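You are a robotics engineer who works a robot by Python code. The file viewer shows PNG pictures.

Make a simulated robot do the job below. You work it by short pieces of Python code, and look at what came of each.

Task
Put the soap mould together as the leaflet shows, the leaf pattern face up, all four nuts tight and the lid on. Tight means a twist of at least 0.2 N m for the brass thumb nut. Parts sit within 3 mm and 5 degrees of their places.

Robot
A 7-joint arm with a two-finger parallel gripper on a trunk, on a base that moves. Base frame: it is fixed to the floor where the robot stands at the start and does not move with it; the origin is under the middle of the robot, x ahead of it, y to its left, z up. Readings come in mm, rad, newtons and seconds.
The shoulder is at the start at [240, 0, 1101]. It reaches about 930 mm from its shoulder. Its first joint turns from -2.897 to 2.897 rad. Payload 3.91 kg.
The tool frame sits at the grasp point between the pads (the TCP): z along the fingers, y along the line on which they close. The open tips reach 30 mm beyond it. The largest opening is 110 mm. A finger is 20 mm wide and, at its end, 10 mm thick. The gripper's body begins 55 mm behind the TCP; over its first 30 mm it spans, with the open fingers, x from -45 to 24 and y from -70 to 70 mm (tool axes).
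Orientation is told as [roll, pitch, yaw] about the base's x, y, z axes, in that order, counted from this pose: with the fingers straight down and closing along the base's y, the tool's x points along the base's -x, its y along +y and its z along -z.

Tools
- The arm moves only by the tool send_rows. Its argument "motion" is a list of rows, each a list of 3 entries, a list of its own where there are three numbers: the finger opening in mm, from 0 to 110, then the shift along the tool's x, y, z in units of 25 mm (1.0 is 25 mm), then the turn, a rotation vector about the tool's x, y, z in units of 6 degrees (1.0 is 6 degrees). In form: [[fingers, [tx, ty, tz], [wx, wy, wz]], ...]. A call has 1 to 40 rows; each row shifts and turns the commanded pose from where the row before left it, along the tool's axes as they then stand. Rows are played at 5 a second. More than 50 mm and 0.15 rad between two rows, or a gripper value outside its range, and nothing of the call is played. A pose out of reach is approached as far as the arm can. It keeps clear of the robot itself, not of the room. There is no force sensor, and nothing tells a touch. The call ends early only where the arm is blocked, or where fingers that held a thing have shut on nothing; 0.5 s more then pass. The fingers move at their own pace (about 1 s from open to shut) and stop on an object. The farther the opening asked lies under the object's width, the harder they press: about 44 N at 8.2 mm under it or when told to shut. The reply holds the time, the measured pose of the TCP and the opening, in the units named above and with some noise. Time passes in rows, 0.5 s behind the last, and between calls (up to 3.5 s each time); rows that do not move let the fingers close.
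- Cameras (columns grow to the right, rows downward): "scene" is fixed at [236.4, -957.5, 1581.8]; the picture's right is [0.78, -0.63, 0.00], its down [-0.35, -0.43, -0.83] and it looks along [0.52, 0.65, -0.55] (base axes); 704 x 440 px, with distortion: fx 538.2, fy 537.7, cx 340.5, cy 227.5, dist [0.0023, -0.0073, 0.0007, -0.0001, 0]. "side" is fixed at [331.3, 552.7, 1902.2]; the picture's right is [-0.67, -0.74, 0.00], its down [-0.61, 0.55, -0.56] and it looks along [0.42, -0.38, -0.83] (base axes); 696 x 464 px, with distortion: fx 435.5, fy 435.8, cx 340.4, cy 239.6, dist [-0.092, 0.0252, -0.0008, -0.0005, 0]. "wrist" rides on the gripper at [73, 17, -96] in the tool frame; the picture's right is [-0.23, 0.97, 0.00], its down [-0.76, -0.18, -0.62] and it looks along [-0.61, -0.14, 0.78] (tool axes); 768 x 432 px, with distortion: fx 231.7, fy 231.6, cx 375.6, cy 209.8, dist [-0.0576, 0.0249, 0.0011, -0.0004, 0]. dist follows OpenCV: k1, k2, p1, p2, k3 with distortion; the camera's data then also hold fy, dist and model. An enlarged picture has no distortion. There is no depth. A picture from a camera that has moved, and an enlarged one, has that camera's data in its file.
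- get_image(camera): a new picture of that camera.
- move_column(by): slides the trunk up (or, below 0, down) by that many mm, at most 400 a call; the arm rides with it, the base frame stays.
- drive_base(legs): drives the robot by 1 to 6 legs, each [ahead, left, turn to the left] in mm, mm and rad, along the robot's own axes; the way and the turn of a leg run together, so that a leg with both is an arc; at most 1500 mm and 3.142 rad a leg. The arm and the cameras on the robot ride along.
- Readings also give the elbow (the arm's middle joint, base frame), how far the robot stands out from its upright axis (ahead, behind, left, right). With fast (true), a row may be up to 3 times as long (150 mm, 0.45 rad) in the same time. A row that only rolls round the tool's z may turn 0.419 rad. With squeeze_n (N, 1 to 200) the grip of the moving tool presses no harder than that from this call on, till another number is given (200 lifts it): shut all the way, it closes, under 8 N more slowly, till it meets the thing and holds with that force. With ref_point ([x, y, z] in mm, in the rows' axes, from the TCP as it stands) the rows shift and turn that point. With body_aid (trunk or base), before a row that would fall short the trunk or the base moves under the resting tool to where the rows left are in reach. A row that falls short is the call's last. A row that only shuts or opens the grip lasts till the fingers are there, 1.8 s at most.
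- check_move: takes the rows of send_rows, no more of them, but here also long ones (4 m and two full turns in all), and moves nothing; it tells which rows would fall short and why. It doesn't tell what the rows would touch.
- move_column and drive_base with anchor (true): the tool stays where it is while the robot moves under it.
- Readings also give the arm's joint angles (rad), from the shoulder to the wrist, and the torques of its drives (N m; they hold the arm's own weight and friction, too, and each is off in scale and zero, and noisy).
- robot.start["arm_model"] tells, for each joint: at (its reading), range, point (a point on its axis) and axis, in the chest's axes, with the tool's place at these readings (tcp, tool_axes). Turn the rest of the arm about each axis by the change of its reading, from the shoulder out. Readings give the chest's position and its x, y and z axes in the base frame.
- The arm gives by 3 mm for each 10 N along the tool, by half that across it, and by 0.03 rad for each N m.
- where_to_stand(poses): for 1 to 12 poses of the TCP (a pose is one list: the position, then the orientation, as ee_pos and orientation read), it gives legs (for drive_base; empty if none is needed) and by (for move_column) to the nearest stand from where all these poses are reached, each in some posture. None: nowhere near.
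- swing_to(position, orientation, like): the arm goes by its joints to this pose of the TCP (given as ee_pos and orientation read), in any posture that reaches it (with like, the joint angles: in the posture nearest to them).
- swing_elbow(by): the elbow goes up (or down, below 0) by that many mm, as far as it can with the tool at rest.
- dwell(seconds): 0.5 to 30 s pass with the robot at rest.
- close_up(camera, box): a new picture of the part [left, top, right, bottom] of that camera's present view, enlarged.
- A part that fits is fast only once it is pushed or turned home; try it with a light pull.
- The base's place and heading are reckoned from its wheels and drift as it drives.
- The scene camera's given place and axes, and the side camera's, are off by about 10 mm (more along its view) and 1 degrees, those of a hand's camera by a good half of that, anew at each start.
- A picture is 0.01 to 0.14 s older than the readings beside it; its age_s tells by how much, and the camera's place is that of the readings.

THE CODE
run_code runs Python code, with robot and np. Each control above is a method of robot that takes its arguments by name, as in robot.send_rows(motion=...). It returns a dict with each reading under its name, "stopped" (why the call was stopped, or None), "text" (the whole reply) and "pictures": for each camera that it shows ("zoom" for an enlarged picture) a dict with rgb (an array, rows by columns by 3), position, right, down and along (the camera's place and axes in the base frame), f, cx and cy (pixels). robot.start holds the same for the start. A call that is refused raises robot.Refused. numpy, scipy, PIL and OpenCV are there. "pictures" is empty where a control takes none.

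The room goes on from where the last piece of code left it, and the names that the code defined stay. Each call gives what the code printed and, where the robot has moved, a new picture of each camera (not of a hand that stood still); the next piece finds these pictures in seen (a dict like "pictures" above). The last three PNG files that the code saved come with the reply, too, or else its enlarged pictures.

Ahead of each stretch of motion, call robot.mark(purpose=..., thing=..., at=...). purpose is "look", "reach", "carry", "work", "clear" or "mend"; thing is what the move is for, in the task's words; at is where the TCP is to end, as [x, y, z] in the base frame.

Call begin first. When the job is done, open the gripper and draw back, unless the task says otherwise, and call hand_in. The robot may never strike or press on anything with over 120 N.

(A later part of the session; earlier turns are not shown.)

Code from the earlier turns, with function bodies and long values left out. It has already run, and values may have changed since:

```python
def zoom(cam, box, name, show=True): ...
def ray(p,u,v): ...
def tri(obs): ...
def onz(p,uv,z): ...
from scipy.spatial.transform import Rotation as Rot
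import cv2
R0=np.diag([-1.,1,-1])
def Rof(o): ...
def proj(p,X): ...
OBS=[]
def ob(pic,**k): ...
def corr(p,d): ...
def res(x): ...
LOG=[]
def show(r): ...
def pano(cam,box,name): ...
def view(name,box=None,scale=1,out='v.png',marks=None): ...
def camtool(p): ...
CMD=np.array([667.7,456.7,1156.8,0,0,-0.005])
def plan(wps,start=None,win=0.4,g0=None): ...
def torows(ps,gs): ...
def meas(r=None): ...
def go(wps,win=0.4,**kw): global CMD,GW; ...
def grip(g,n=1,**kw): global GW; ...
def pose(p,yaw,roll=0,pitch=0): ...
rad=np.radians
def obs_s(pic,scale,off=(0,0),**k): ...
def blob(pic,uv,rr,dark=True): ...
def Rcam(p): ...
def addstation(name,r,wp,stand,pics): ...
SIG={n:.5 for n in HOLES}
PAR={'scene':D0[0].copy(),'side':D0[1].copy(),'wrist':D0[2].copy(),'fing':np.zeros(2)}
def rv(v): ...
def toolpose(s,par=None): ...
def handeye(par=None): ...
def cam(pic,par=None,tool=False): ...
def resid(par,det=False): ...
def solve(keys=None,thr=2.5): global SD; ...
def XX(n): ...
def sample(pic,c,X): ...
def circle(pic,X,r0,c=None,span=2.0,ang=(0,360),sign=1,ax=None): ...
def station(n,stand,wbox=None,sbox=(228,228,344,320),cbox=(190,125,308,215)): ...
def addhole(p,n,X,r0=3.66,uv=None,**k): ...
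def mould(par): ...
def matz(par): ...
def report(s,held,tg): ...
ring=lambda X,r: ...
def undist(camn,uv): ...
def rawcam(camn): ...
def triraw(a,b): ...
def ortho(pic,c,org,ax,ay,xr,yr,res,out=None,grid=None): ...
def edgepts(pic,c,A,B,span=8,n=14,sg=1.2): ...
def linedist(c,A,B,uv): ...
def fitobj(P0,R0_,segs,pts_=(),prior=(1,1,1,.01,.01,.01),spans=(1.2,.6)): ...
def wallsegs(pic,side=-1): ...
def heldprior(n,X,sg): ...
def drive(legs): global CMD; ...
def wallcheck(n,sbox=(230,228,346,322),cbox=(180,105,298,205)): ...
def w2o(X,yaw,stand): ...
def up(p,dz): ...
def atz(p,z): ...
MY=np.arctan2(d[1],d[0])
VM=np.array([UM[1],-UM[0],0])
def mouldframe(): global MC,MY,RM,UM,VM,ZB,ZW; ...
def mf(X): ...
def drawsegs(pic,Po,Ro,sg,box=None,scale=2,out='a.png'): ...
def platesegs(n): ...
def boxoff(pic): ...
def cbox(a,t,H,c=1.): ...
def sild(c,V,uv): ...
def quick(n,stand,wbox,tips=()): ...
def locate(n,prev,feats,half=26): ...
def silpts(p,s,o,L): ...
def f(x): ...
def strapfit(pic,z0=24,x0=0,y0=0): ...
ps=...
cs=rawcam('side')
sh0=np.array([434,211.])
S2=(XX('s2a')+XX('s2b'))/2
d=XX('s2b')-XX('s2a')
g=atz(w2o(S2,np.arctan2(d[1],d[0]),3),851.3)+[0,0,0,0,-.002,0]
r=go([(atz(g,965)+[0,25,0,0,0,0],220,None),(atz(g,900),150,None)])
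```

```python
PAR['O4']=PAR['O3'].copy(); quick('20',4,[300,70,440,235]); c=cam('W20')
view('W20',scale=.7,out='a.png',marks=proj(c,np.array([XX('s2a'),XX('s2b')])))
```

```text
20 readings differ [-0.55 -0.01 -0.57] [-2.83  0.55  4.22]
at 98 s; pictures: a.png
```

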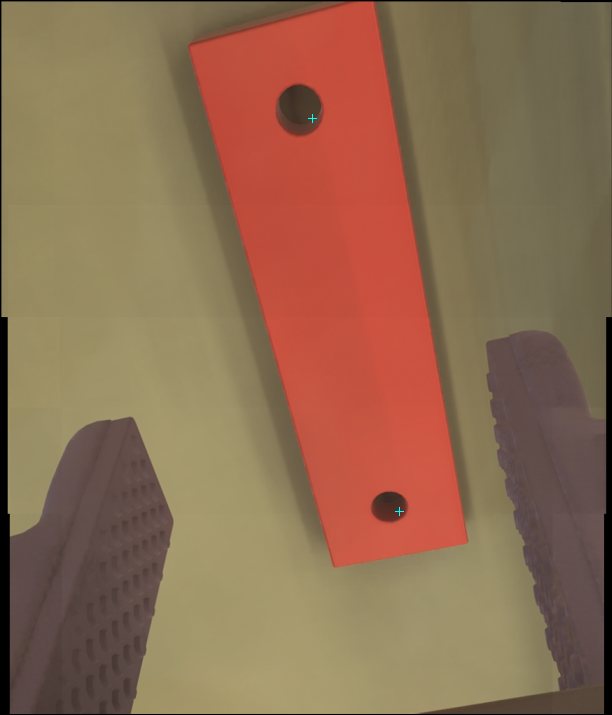

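```python
addhole('W20','s2a',XX('s2a'),3.85,uv=(299.5/.7,109.5/.7),span=.6); addhole('W20','s2b',XX('s2b'),3.85,uv=(389.5/.7,506.5/.7),span=.6)
solve(['T20','O4']); print(PAR['O4']*[1,1,1000],PAR['T20'][:3])
e=Rot.from_matrix(rv([0,.005,-.005])@Rof(CMD[3:])@R0).as_euler('xyz'); CMD=np.r_[CMD[:3]+[-4.8,3.6,-.3],e]; print(CMD[3:]*1000)
g=atz(w2o(S2,np.arctan2(d[1],d[0]),4),851.3); print(g-CMD)
r=go([(up(g,18),100,None),(g,60,None)],win=.3)
r=grip(0); assert 26<r['gripper_width']<32
```

```text
W20 s2a r 3.84 e 0.036 shift [-0.12 -0.13  0.  ]
W20 s2b r 3.83 e 0.038 shift [-0.1  -0.06  0.  ]
chi2 150.1 n 679 p 9
  big W4 Bb [9.61 2.21]
[-0.03 -0.14  1.82] [-0.   -0.    0.02]
[   -4.98    -2.43 -1660.05]
[  3.06  -1.9  -48.4    0.     0.     0.  ]
t 99.6 pos [965.0, -492.9, 849.6] ori [0.002, 0.002, -1.658] w 51.9 stopped None
  q [1.532, 1.606, -1.719, 1.808, -1.571, 1.417, -1.206] tau [2.13, 15.91, 7.18, 0.14, -0.19, -0.01, -0.02] elbow [614.5, -554.7, 1108.9] base [320.5, -199.8, 0.0] chest [461.9, -199.6, 1102.1]
  rows 5 meas-cmd [-0.16  0.8  -1.7 ] [ 2.    2.   -2.27] mrad
t 100.6 pos [965.0, -492.9, 849.7] ori [0.002, 0.002, -1.658] w 28.9 stopped None
  q [1.532, 1.606, -1.719, 1.808, -1.571, 1.417, -1.206] tau [1.35, 16.23, 7.27, -0.32, -0.02, 0.01, -0.01] elbow [614.5, -554.7, 1108.9] base [320.5, -199.8, 0.0] chest [462.0, -199.6, 1102.1]
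  meas-cmd [-0.16  0.8  -1.6 ] [ 2.    2.   -2.27] mrad
at 101 s; pictures: scene, wrist, side
```

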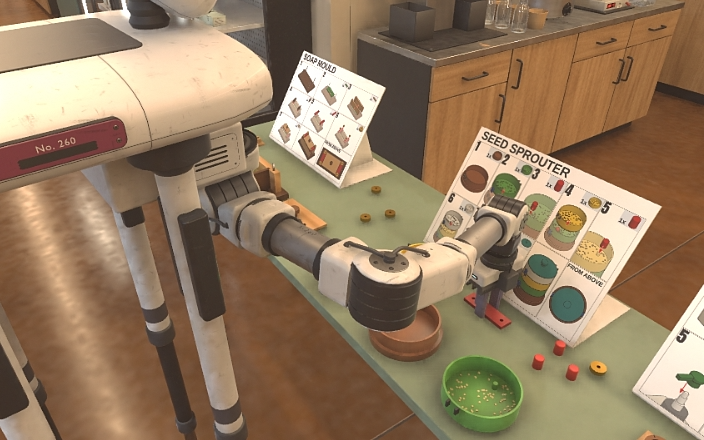

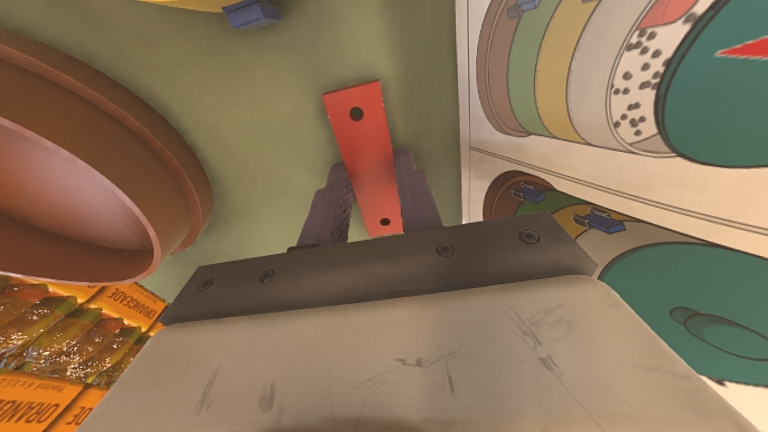

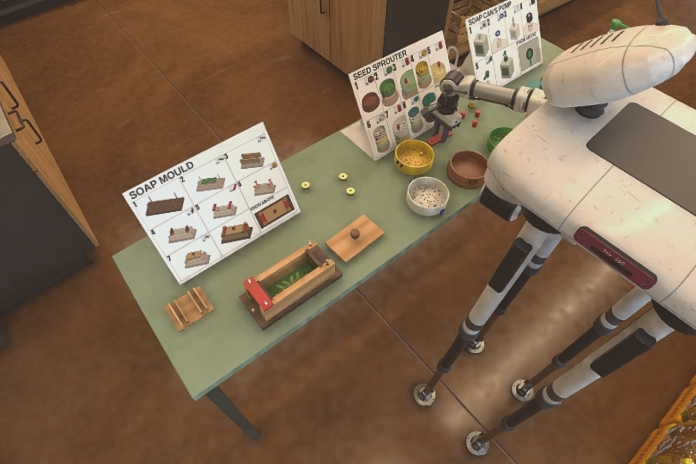

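```python
quick('21',4,[300,70,440,245]); Pp,Rr=toolpose('21'); hs=[Rr.T@(XX(n)-Pp)*[1,0,1] for n in ('s2a','s2b')]; print(hs)
ct=cam('W21',tool=True); hs2=[]
for h_ in hs:
    Xn,rr,e,b=circle('W21',h_,3.87,ct,span=1.6); print(Xn,rr,e); hs2.append(Xn)
view('W21',scale=.7,out='a.png',marks=proj(ct,np.array(hs2))); hs=hs2
off=(hs[0]+hs[1])/2; assert abs(off[0])<4 and abs(np.linalg.norm(hs[0]-hs[1])-78)<1.2
T=w2o((XX('Ct')+XX('Dt'))/2+off[0]*VM,MY-np.pi/2,4)
robot.mark(purpose='carry',thing='second red strap',at=[T[0],T[1],928])
r=go([(atz(CMD,905),150,None),(atz(CMD+[-8,50,0,0,0,.15],970),200,None),(pose([935,-150,978],-.8),220,None),(atz(T,978)+[3,-10,0,0,0,0],220,None),(atz(T,970),70,None),(atz(T,954.5),45,None)])
```

```text
21 readings differ [-1.93 -0.87  1.05] [-2.6   1.87 -2.11]
[array([38.7 ,  0.  , 22.98]), array([-39.25,   0.  ,  22.94])]
[38.16 -0.05 22.98] 3.84 0.036
[-39.81   0.01  22.94] 3.86 0.04
t 105.5 pos [838.0, 177.2, 955.3] ori [0.0, -0.001, -0.061] w 28.9 stopped None
  q [0.04, 1.798, -1.574, 1.927, -1.361, 1.489, -1.199] tau [1.74, 14.69, 6.97, -1.18, -0.15, -0.08, 0.01] elbow [911.5, -175.8, 1179.5] base [320.5, -199.8, 0.0] chest [461.1, -198.8, 1100.2]
  rows 23 meas-cmd [1.06 1.42 0.8 ] [ 0.  -1.   1.5] mrad
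at 106 s; pictures: scene, wrist, side, a.png
```

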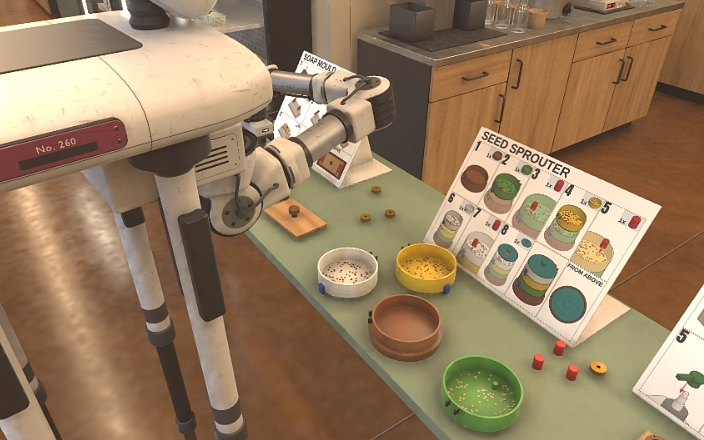

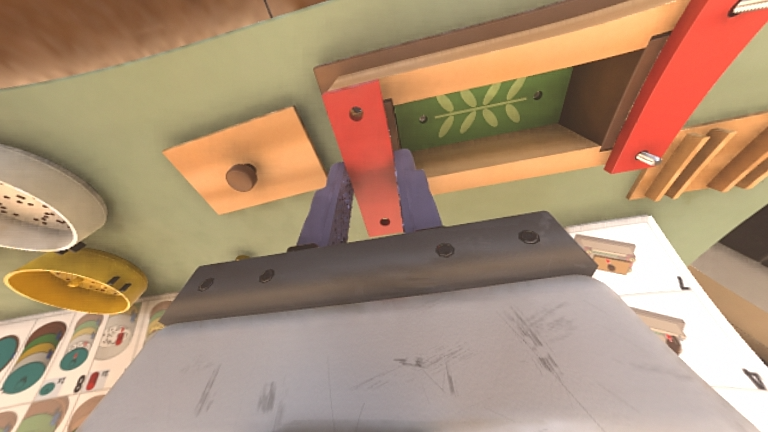

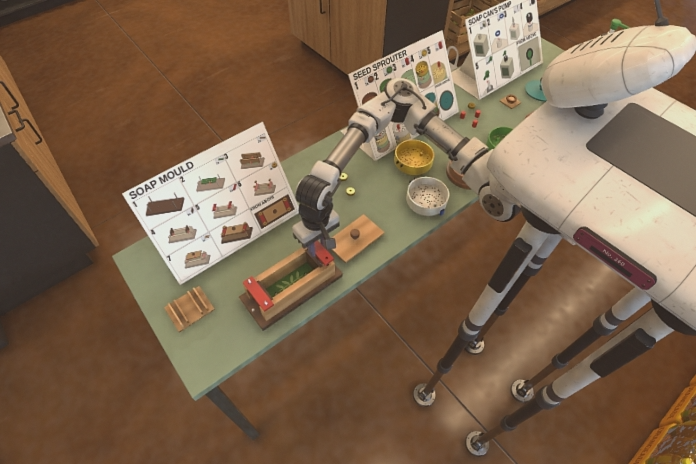

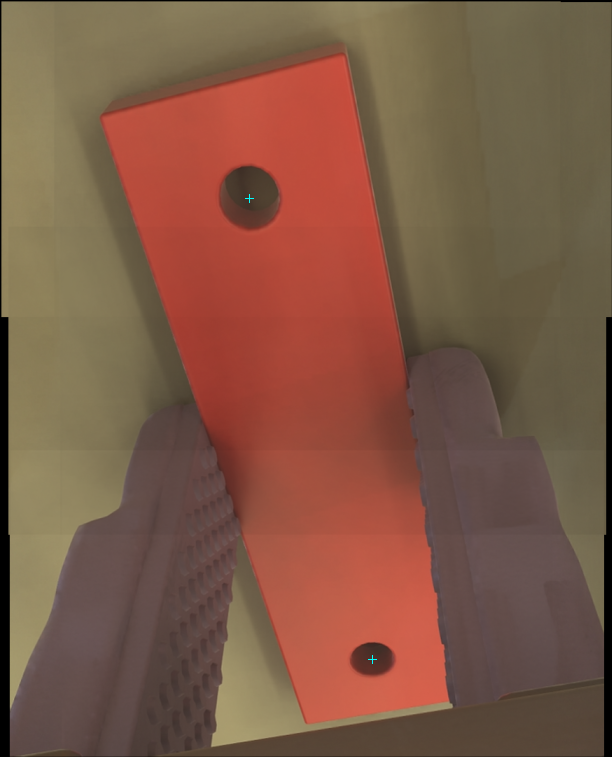

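```python
station('22',4,[150,70,680,235],sbox=(240,228,356,320),cbox=None)
Pp,Rr=toolpose('22'); pp=np.array([Pp+Rr@h for h in hs]+[XX(n) for n in ['M1','M2','At','Bt','Ct','Dt','s1','l2','l3','l4']])
view('W22',box=[1000,0,3600,1100],scale=.55,out='a.png',marks=proj(cam('W22'),pp));view('S22',scale=1.3,out='b.png',marks=proj(cam('S22'),pp));view('W22',box=[0,0,1400,1100],scale=.7,out='c.png',marks=proj(cam('W22'),pp))
```

```text
22 readings differ [-0.36  0.12  0.48] [ 0.36 -2.97  1.64]
at 106 s; pictures: a.png, b.png, c.png
```

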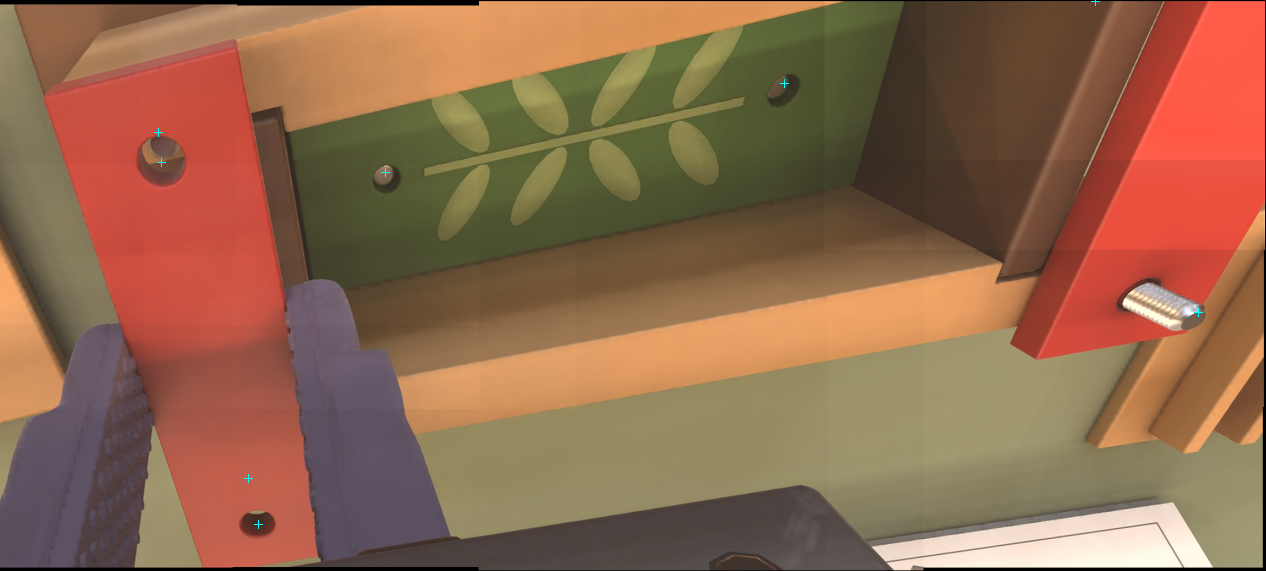

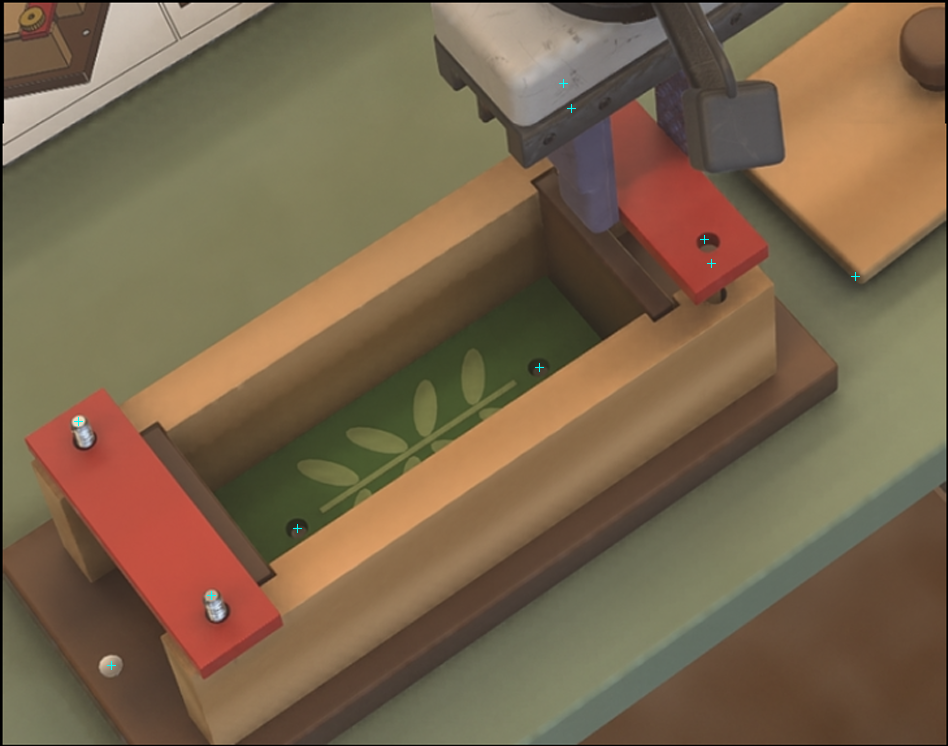

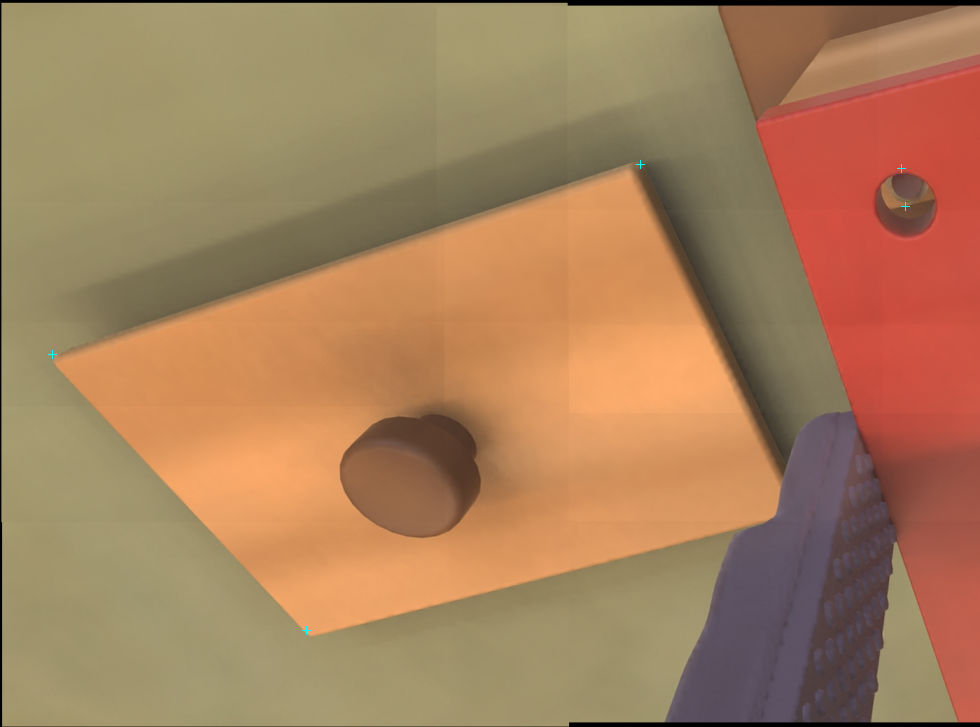

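```python
for k,h_,X in zip(('hs2n','hs2f'),hs,pp):
    heldprior(k,h_,[.4,.4,.4]); addhole('W22',k,X,3.85,span=.7)
addhole('S22','hs2n',pp[0],3.8,uv=(708/1.3,242/1.3),span=.7)
obs_s('W22',.55,(1000,0),Dt=(163.5,144.5),At=(1193,319),M1=(783.5,90),M2=(386.5,178.5))
solve(['T22','O4','T20'],thr=9)
addhole('W22','M1',XX('M1'),span=.5); addhole('W22','M2',XX('M2'),span=.5)
solve(); mouldframe(); sh,dy=report('22',['hs2n','hs2f'],['Dt','Ct']); print(PAR['O4']*[1,1,1000])
assert np.abs(sh[:2]).max()<3 and abs(dy)<.012 and 12<-sh[2]<18
r=go([(CMD+[sh[0],sh[1],sh[2]+10.5,0,0,dy*.6],18,None)],win=.2)
```

```text
W22 hs2n r 3.9 e 0.049 shift [-0.1   0.04  0.  ]
W22 hs2f r 3.81 e 0.079 shift [-0.21 -0.    0.  ]
S22 hs2n r 3.76 e 0.047 shift [0.19 0.06 0.  ]
chi2 160.1 n 711 p 15
W22 M1 r 3.82 e 0.064 shift [-0.08 -0.2   0.  ]
W22 M2 r 3.89 e 0.093 shift [-0.11 -0.11  0.  ]
chi2 155.8 n 711 p 335
  big W4 Bb [9.54 2.19]
handeye [  70.79   17.76 -103.65] [ 0.06  0.27 -0.34] T [-0.37 -0.02  0.2   0.39 -0.31 -0.97]
tool [836.05 176.98 955.74] [  0.68  -2.76 -58.22] cmd [836.94 175.78 954.5 ] [  0.    0.  -62.5]
hs2n [38.22  0.01 23.  ] [797.95 179.23 932.64] target-held [  1.1   -1.23 -15.5 ]
hs2f [-39.71  -0.03  23.02] [875.75 174.64 932.83] target-held [  1.03  -1.37 -15.53]
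shift [  1.06  -1.3  -15.52] dyaw mrad -1.7857500623910272
[-1.68 -0.23  2.94]
t 106.4 pos [839.2, 177.4, 950.2] ori [0.0, -0.001, -0.061] w 28.9 stopped None
  q [0.044, 1.791, -1.583, 1.929, -1.37, 1.482, -1.203] tau [2.47, 14.72, 7.13, -1.32, -0.14, -0.09, -0.05] elbow [912.8, -177.3, 1182.7] base [320.5, -199.8, 0.0] chest [461.1, -198.9, 1100.2]
  rows 3 meas-cmd [1.2  2.92 0.72] [ 0.   -1.    2.57] mrad
at 106 s; pictures: scene, wrist, side
```

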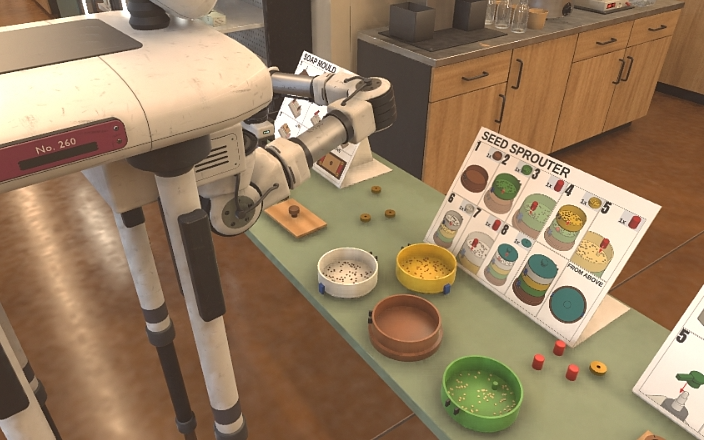

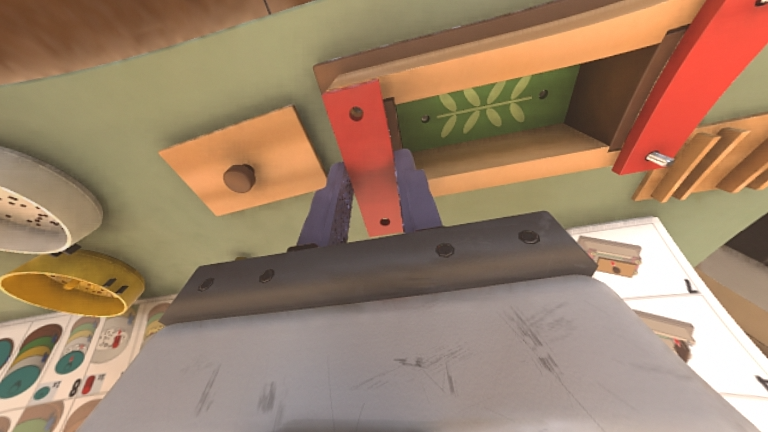

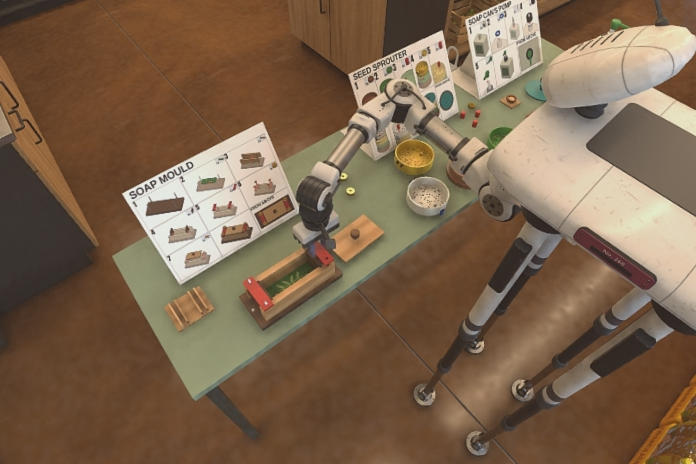

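```python
quick('23',4,[320,70,690,175]); locate('23','22',['At','M1','M2']); sh,dy=report('23',['hs2n','hs2f'],['Dt','Ct'])
c=cam('W23'); u0,v0=proj(c,XX('Dt'))[0]; view('W23',box=[u0-70,v0-60,u0+70,v0+90],scale=4,out='a.png',marks=proj(c,np.r_[ring(XX('Dt'),2.05),[XX('Dt')]]) if False else proj(c,XX('Dt')+2.05*np.array([[0,0,0],[1,0,0],[-1,0,0],[0,1,0],[0,-1,0]])))
```

```text
23 readings differ [-0.89  0.81 -0.07] [ 0.67 -2.41  2.53]
chi2 164.8 n 723 p 6
At 0.95 [-0.15 -0.05  0.  ]
M1 0.99 [0. 0. 0.]
M2 1.0 [0.05 0.05 0.  ]
chi2 164.9 n 723 p 6
handeye [  70.79   17.76 -103.65] [ 0.06  0.27 -0.34] T [ 0.5  -1.85  0.34  0.08  0.16 -1.14]
tool [837.85 175.69 950.51] [  0.48  -2.01 -57.94] cmd [838.   174.48 949.48] [  0.     0.   -63.57]
hs2n [38.22  0.01 23.  ] [799.74 177.93 927.43] target-held [ -0.68   0.07 -10.29]
hs2f [-39.71  -0.03  23.02] [877.53 173.37 927.56] target-held [ -0.76  -0.09 -10.26]
shift [ -0.72  -0.01 -10.28] dyaw mrad -2.0645867636952286
at 106 s; pictures: a.png
```

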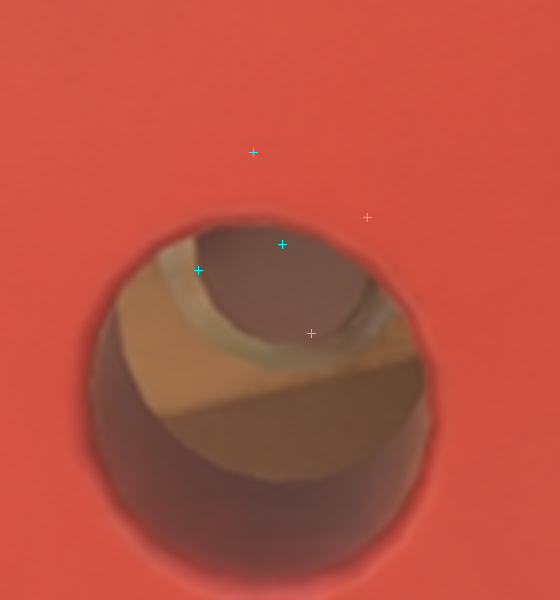

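```python
c0=CMD+[-.5,0,0,0,0,0]
r=go([(up(c0,-9),25,None)],win=.2)
if (meas()-CMD)[2]<3:
    r=go([(up(c0,-24.0),35,None)],win=.2)
_=zoom('wrist',[240,70,520,240],'a'); _=zoom('side',[228,228,350,325],'b')
```

```text
t 107.3 pos [839.5, 175.3, 941.1] ori [0.0, -0.001, -0.061] w 28.9 stopped None
  q [0.044, 1.78, -1.599, 1.936, -1.386, 1.47, -1.197] tau [2.33, 14.7, 7.49, -1.23, -0.14, -0.06, 0.01] elbow [918.5, -179.9, 1175.9] base [320.5, -199.8, 0.0] chest [461.2, -198.8, 1100.2]
  rows 3 meas-cmd [2.   0.82 0.62] [ 0.   -1.    2.57] mrad
t 108.3 pos [837.8, 175.3, 928.9] ori [0.0, 0.0, -0.061] w 28.9 stopped None
  q [0.042, 1.765, -1.621, 1.937, -1.408, 1.454, -1.196] tau [2.02, 13.72, 5.89, -0.97, 0.1, -0.01, -0.08] elbow [918.6, -177.0, 1167.9] base [320.5, -199.8, 0.0] chest [461.0, -199.0, 1100.3]
  rows 4 meas-cmd [0.3  0.82 3.42] [0.   0.   2.57] mrad
at 108 s; pictures: scene, wrist, side, a.png, b.png
```

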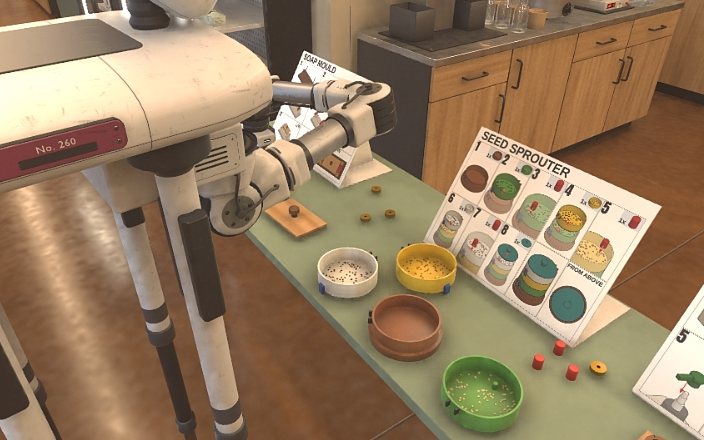

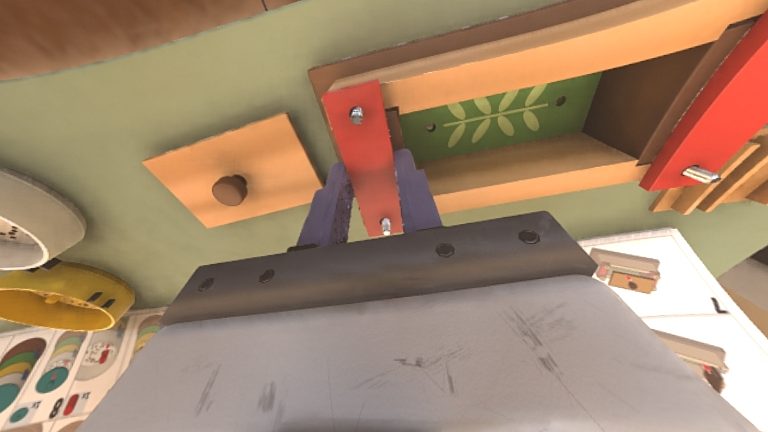

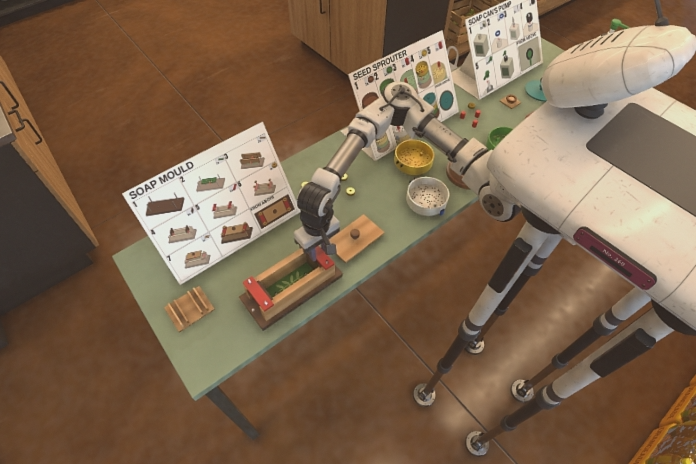

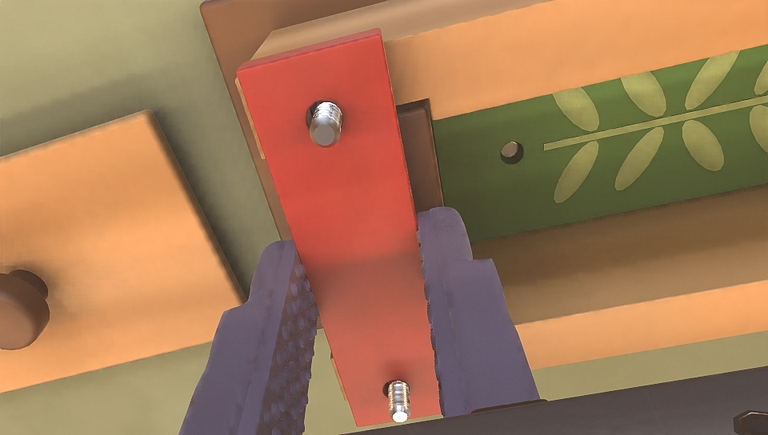

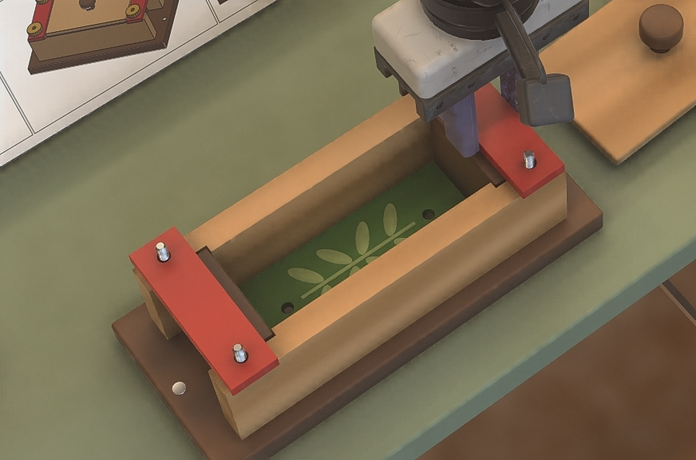

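```python
robot.mark(purpose='clear',thing='second red strap',at=[842,170,965])
r=go([(up(CMD,2.5),8,48)],win=.2)
g=atz(w2o(XX('n3'),rad(42),4),852.5)
robot.mark(purpose='reach',thing='brass thumb nut',at=g[:3].tolist())
r=go([(atz(CMD,968),160,None),(atz(g,935)+[-10,18,0,0,0,0],220,None),(atz(g,878),130,None)])
```

```text
t 109.6 pos [839.1, 175.9, 929.6] ori [0.0, 0.0, -0.07] w 48.1 stopped None
  q [0.042, 1.766, -1.62, 1.939, -1.405, 1.454, -1.187] tau [2.13, 15.23, 7.06, -1.24, 0.02, 0.04, 0.06] elbow [917.9, -178.8, 1170.7] base [320.5, -199.8, 0.0] chest [461.1, -198.9, 1100.2]
  rows 3 meas-cmd [1.6  1.42 1.62] [ 0.    0.   -6.43] mrad
t 112.3 pos [988.3, -81.0, 878.7] ori [0.004, -0.004, 0.726] w 48.1 stopped None
  q [0.745, 1.618, -1.649, 2.021, -1.56, 1.473, -2.59] tau [2.08, 14.88, 6.68, 0.16, -0.12, -0.02, 0.0] elbow [849.9, -414.5, 1116.2] base [320.5, -199.8, 0.0] chest [461.2, -198.8, 1100.2]
  rows 12 meas-cmd [0.34 0.44 0.7 ] [ 4.  -4.  -4.1] mrad
at 112 s; pictures: scene, wrist, side
```

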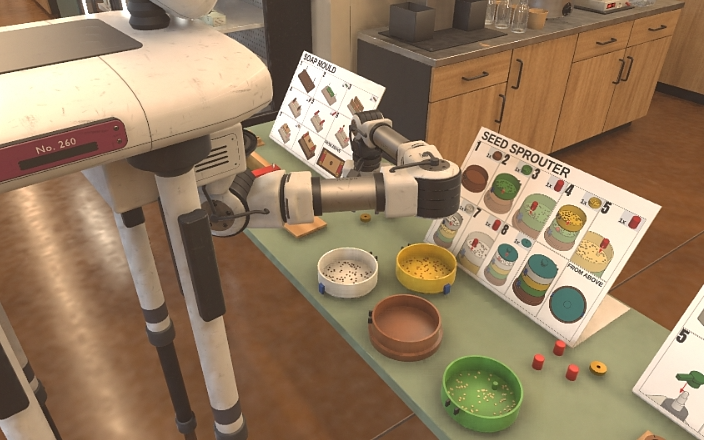

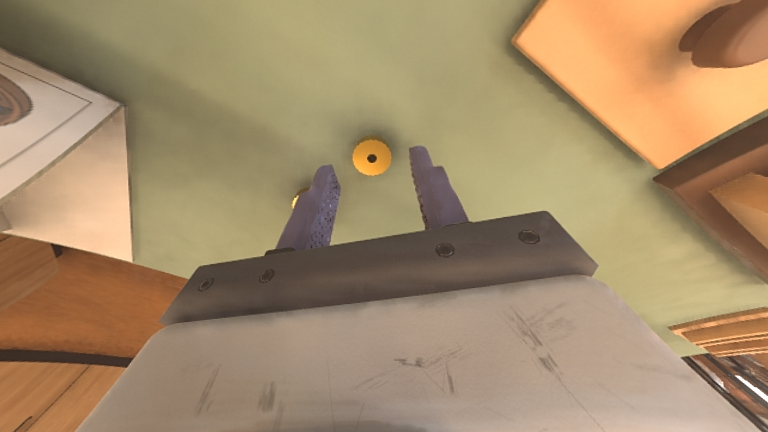

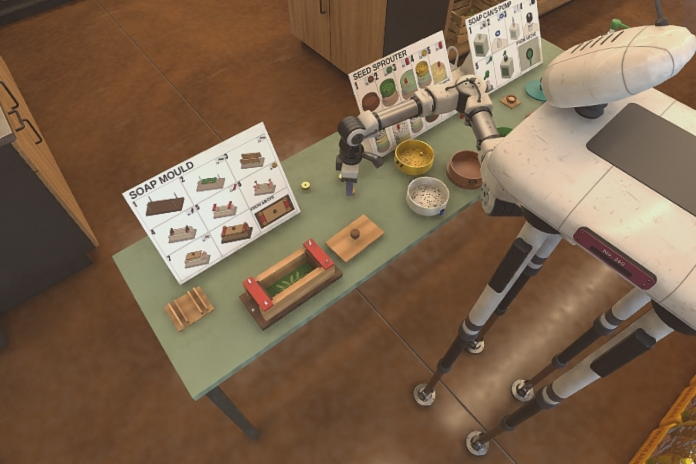

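```python
def nutfit(pic,z,x0=0,y0=0,out='a.png'):
    ct=cam(pic,tool=True); im=ortho(pic,ct,[x0,y0,z],[0,1,0],[-1,0,0],(-9,9),(-9,9),.1).astype(float).sum(2)
    k=np.zeros((61,61)); cv2.circle(k,(30,30),30,1,-1); m=cv2.filter2D(im,-1,k/k.sum()); m[:25]=m[-25:]=1e9; m[:,:25]=m[:,-25:]=1e9
    i,j=np.unravel_index(m.argmin(),m.shape); X=np.array([x0-(i*.1-9),y0+j*.1-9,z])
    Xn,rr,e,b=circle(pic,X,3.3,ct,span=.9); Xo,ro,eo,_=circle(pic,Xn,12.8,ct,span=.8,sign=0)
    print('nut hole',Xn,rr,e,'rim',Xo,ro,eo)
    if out: ortho(pic,ct,[0,0,z],[0,1,0],[-1,0,0],(-30,30),(-30,25),.1,out,5)
    return Xn,b
def nutaim(n,name):
    quick(n,4,[305,115,433,215]); Pp,Rr=toolpose(n); h_=Rr.T@(XX(name)-Pp); Xn,b=nutfit('W'+n,h_[2],h_[0],h_[1])
    d=Rr@Xn; print('pred',h_,'nut - tcp (world)',d,'tilt',(Rr@[0,0,1])[:2]*1000); OBS.append(('W'+n,name,b)); return d
dn=nutaim('24','n3')
```

```text
24 readings differ [ 0.81  0.63 -0.16] [ 1.35 -0.96  1.15]
nut hole [ 0.92 -0.58 45.15] 3.36 0.038 rim [ 0.93 -0.59 45.15] 13.47 0.042
pred [ 1.28 -0.26 45.15] nut - tcp (world) [ -0.27  -0.76 -45.16] tilt [0.79 6.32]
at 112 s; pictures: a.png
```

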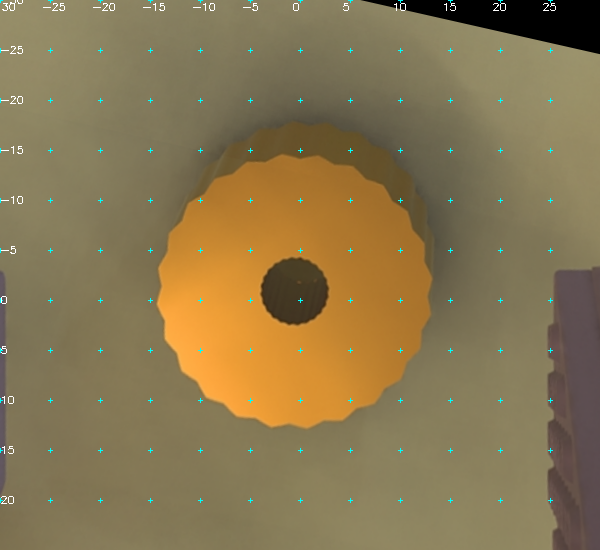

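```python
def pickn(dn,tilt=(0,0)):
    go([(CMD+[dn[0],dn[1],dn[2]+19.2,tilt[0],tilt[1],0],60,None)],win=.2)
    r=grip(0); assert 23<r['gripper_width']<29
pickn(dn,(-.002,.002))
T=w2o(XX('Dt'),rad(92),4)-[1,1,0,0,0,0]
robot.mark(purpose='carry',thing='brass thumb nut',at=[T[0],T[1],944])
r=go([(atz(CMD,895),150,None),(atz(T,972)+[25,-35,0,0,0,-.05],220,None),(atz(T,969),120,None),(atz(T,953.6),45,None)])
```

```text
t 113.5 pos [989.2, -80.2, 851.5] ori [0.004, -0.005, 0.725] w 48.1 stopped None
  q [0.742, 1.588, -1.7, 2.016, -1.609, 1.44, -2.588] tau [2.66, 14.12, 6.41, 0.49, -0.13, -0.02, 0.05] elbow [852.1, -411.8, 1101.4] base [320.5, -199.8, 0.0] chest [461.1, -198.8, 1100.2]
  rows 4 meas-cmd [ 1.51  2.   -0.54] [ 6.  -7.  -5.1] mrad
t 114.5 pos [989.2, -80.3, 851.2] ori [0.002, 0.001, 0.725] w 25.1 stopped None
  q [0.738, 1.59, -1.702, 2.012, -1.607, 1.445, -2.588] tau [1.99, 14.62, 6.74, 0.2, -0.06, 0.0, 0.03] elbow [854.1, -412.8, 1103.1] base [320.5, -199.8, 0.0] chest [461.1, -198.9, 1100.2]
  meas-cmd [ 1.51  1.9  -0.84] [ 4.  -1.  -5.1] mrad
t 117.8 pos [799.4, 177.9, 954.9] ori [0.002, -0.004, 1.603] w 25.1 stopped None
  q [0.009, 1.712, -1.508, 1.998, -1.415, 1.566, -2.747] tau [0.95, 14.35, 6.83, -1.45, -0.11, 0.01, 0.07] elbow [920.0, -165.0, 1156.5] base [320.5, -199.8, 0.0] chest [461.1, -198.8, 1100.7]
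  rows 14 meas-cmd [-0.06  0.53  1.3 ] [ 2.   -4.    0.23] mrad
at 118 s; pictures: scene, wrist, side
```

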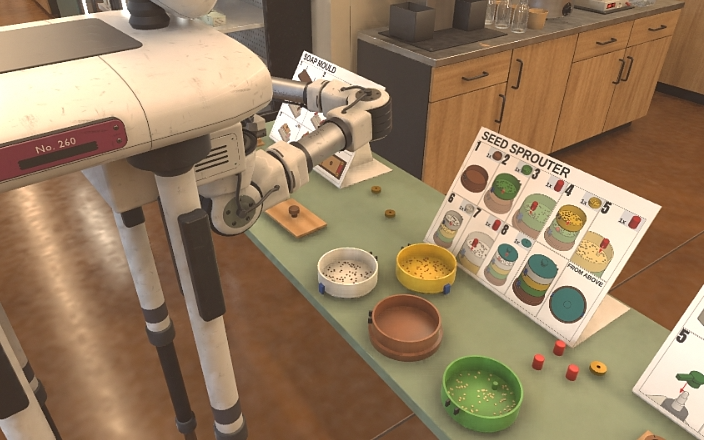

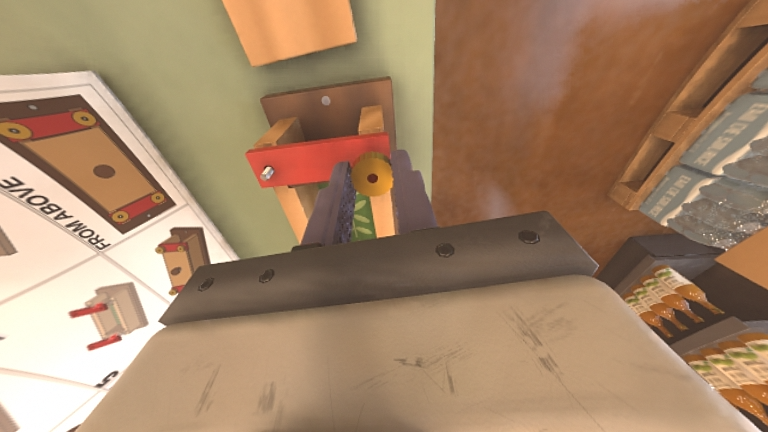

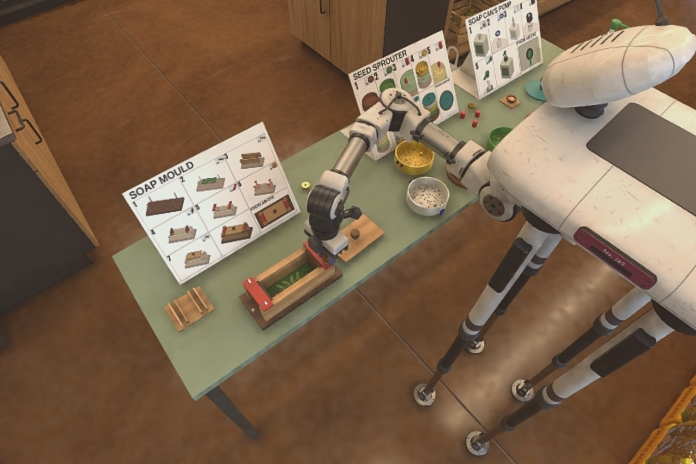

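```python
station('25',4,[170,50,450,250],sbox=(260,225,376,302),cbox=None)
hn,b=nutfit('W25',19.2,out='c.png')
Pp,Rr=toolpose('25'); pp=np.array([Pp+Rr@hn]+[XX(n) for n in ['M1','M2','At','Bt','Ct','Dt','s2','c3','c4','l4','l1']])
view('W25',scale=.65,out='a.png',marks=proj(cam('W25'),pp));view('S25',scale=1.3,out='b.png',marks=proj(cam('S25'),pp))
```

```text
25 readings differ [-0.9   1.01 -0.44] [-0.27 -1.1   3.18]
nut hole [ 0.03 -0.12 19.2 ] 3.38 0.039 rim [ 0.03 -0.13 19.2 ] 13.51 0.18
at 118 s; pictures: c.png, a.png, b.png
```

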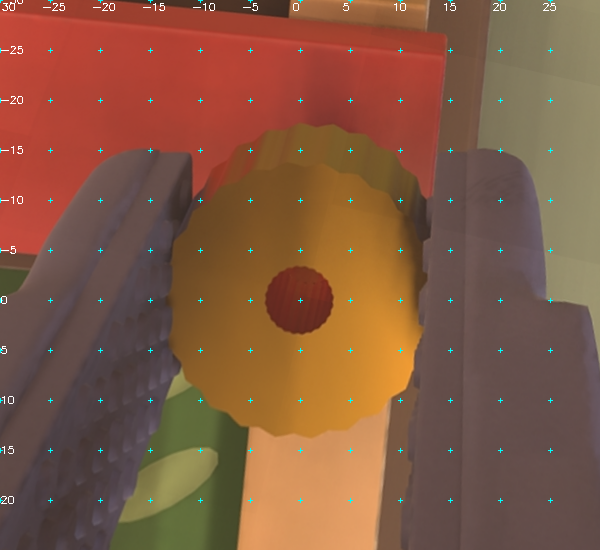

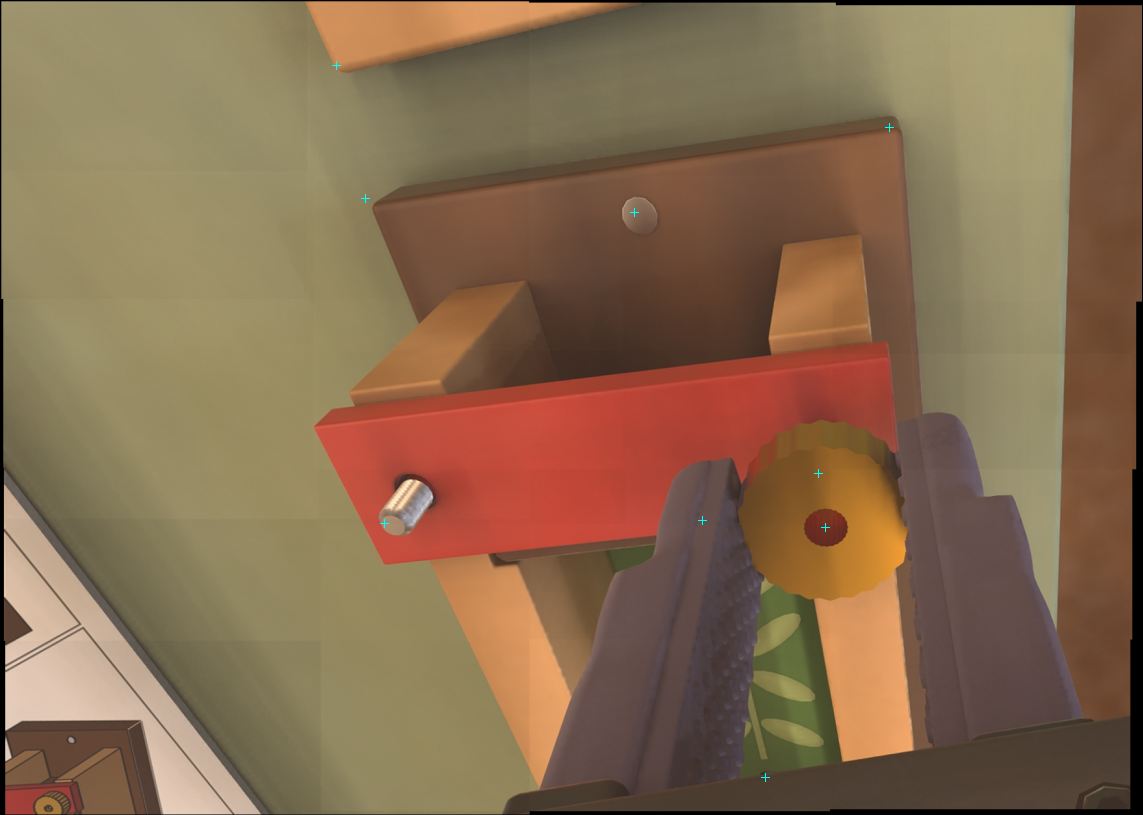

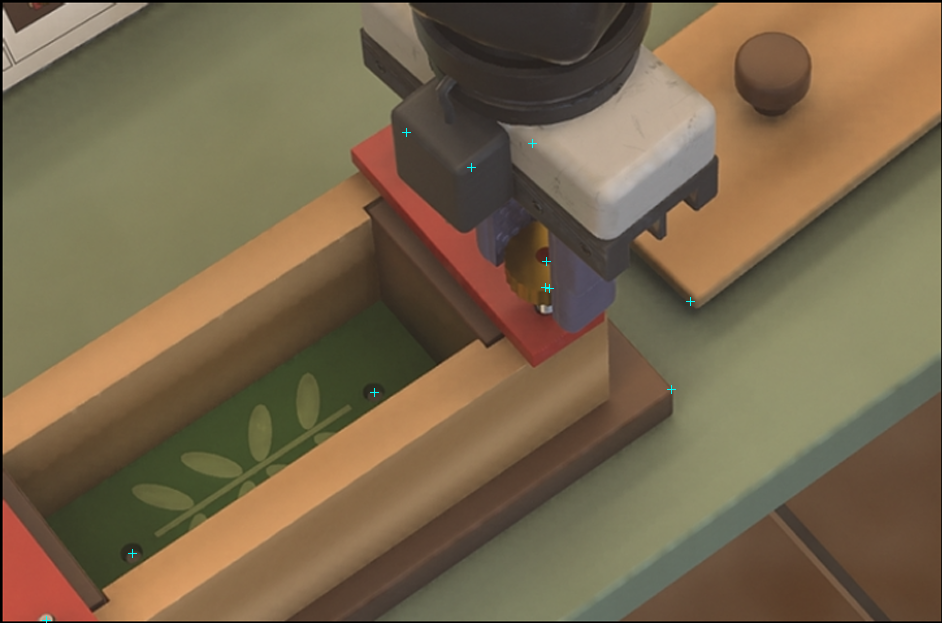

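```python
obs_s('W25',.65,Ct=(394,526),s2=(639.5,215.5)); heldprior('hn1',hn,[1,.3,.7]); OBS.append(('W25','hn1',b)); obs_s('S25',1.3,hn1=(546,255))
solve(['T25','Hhn1'],thr=9); addhole('W25','Ct',XX('Ct'),2.2,span=.4,sign=0); addhole('W25','s2',XX('s2'),3.5,span=.6,sign=0)
SIG['Ct']=1; SIG['s2']=1
solve(); mouldframe()
def nutrep(n,h,rod):
    Pp,Rr=toolpose(n); B=Pp+Rr@(PAR['H'+h]+[0,0,14]); d=XX(rod)-B
    print('in hand',PAR['H'+h],'T',PAR['T'+n]*[1,1,1,1e3,1e3,1e3],'tool',Pp,'rod tip - nut bottom',d,'tilt',(Rr@[0,0,1])[:2]*1000); return d
d=nutrep('25','hn1','Dt'); print(handeye()[0],PAR['O4']*[1,1,1000])
print([(p,n,e.round(1)) for p,n,e,s in resid(PAR,True) if p[1:]=='25'])
```

```text
chi2 185.9 n 748 p 9
W25 Ct r 2.02 e 0.012 shift [ 0.08 -0.1   0.  ]
W25 s2 r 3.92 e 0.041 shift [ 0.15 -0.05  0.  ]
chi2 164.8 n 748 p 356
  big W4 Bb [9.49 2.24]
in hand [ 0.24 -0.12 18.85] T [ 0.6  -0.15  0.38 -0.06  0.11 -0.05] tool [798.5  177.15 955.06] rod tip - nut bottom [ 0.47  0.87 -5.13] tilt [-1.7   3.73]
[  70.83   17.73 -103.71] [-1.27 -0.98  2.38]
[('W25', 'hn1', array([-0.5,  0.1])), ('S25', 'hn1', array([0.3, 0.5])), ('W25', 'Ct', array([0.1, 0. ])), ('W25', 's2', array([ 0.2, -0.2]))]
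at 118 s; pictures: none, as the robot has not moved
```

```python
c0=CMD+[.25,.75,0,0,0,0]
r=go([(up(c0,-2.5),15,None),(up(c0,-9.5),20,None)],win=.2)
```

```text
t 118.9 pos [801.0, 179.0, 945.7] ori [0.002, -0.002, 1.603] w 25.1 stopped None
  q [0.007, 1.702, -1.525, 2.0, -1.431, 1.555, -2.745] tau [2.54, 14.23, 6.85, -1.08, -0.17, 0.03, 0.01] elbow [919.6, -163.5, 1151.6] base [320.5, -199.8, 0.0] chest [461.1, -198.8, 1100.7]
  rows 4 meas-cmd [1.29 0.88 1.6 ] [ 2.   -2.    0.23] mrad
at 119 s; pictures: scene, wrist, side
```

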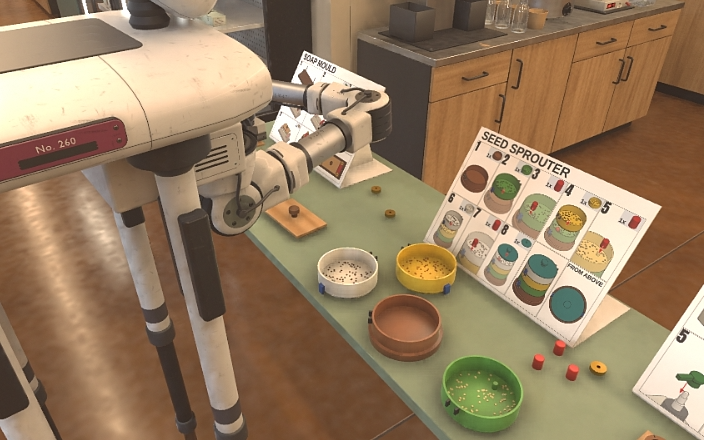

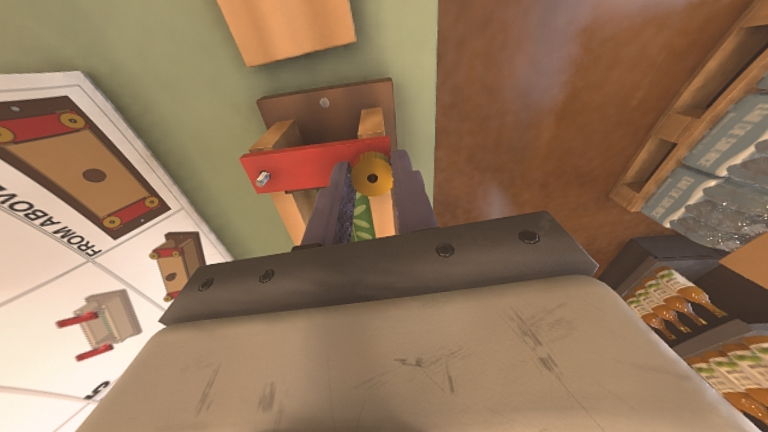

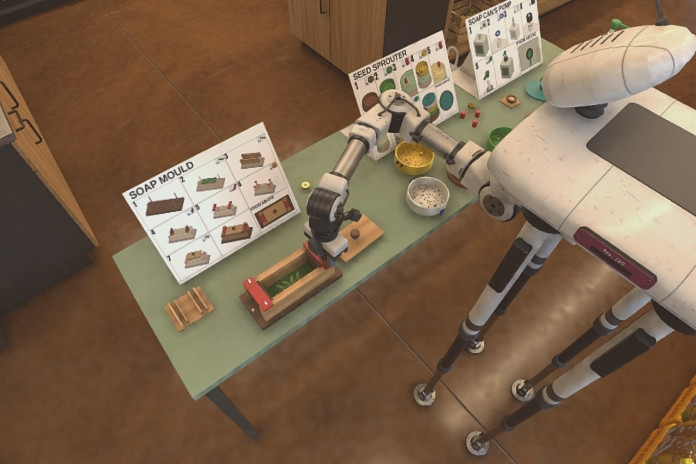

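```python
quick('26',4,[235,80,420,205]); locate('26','25',['Ct','s2']); d=nutrep('26','hn1','Dt'); _=nutfit('W26',18.85,out='a.png'); _=zoom('side',[305,240,345,275],'b')
```

```text
26 readings differ [-1.08  2.2  -0.22] [ 2.14 -0.9   0.03]
chi2 167.7 n 758 p 6
Ct 0.98 [-0.1  -0.05  0.  ]
s2 0.99 [0.05 0.15 0.  ]
chi2 167.7 n 758 p 6
in hand [ 0.24 -0.12 18.85] T [-0.28 -0.98  0.05 -0.58  0.19 -0.18] tool [799.13 178.02 945.64] rod tip - nut bottom [-0.16  0.04  4.28] tilt [-1.81  2.42]
nut hole [ 0.29 -0.07 18.85] 3.36 0.035 rim [ 0.29 -0.11 18.85] 13.45 0.178
at 119 s; pictures: a.png, b.png
```

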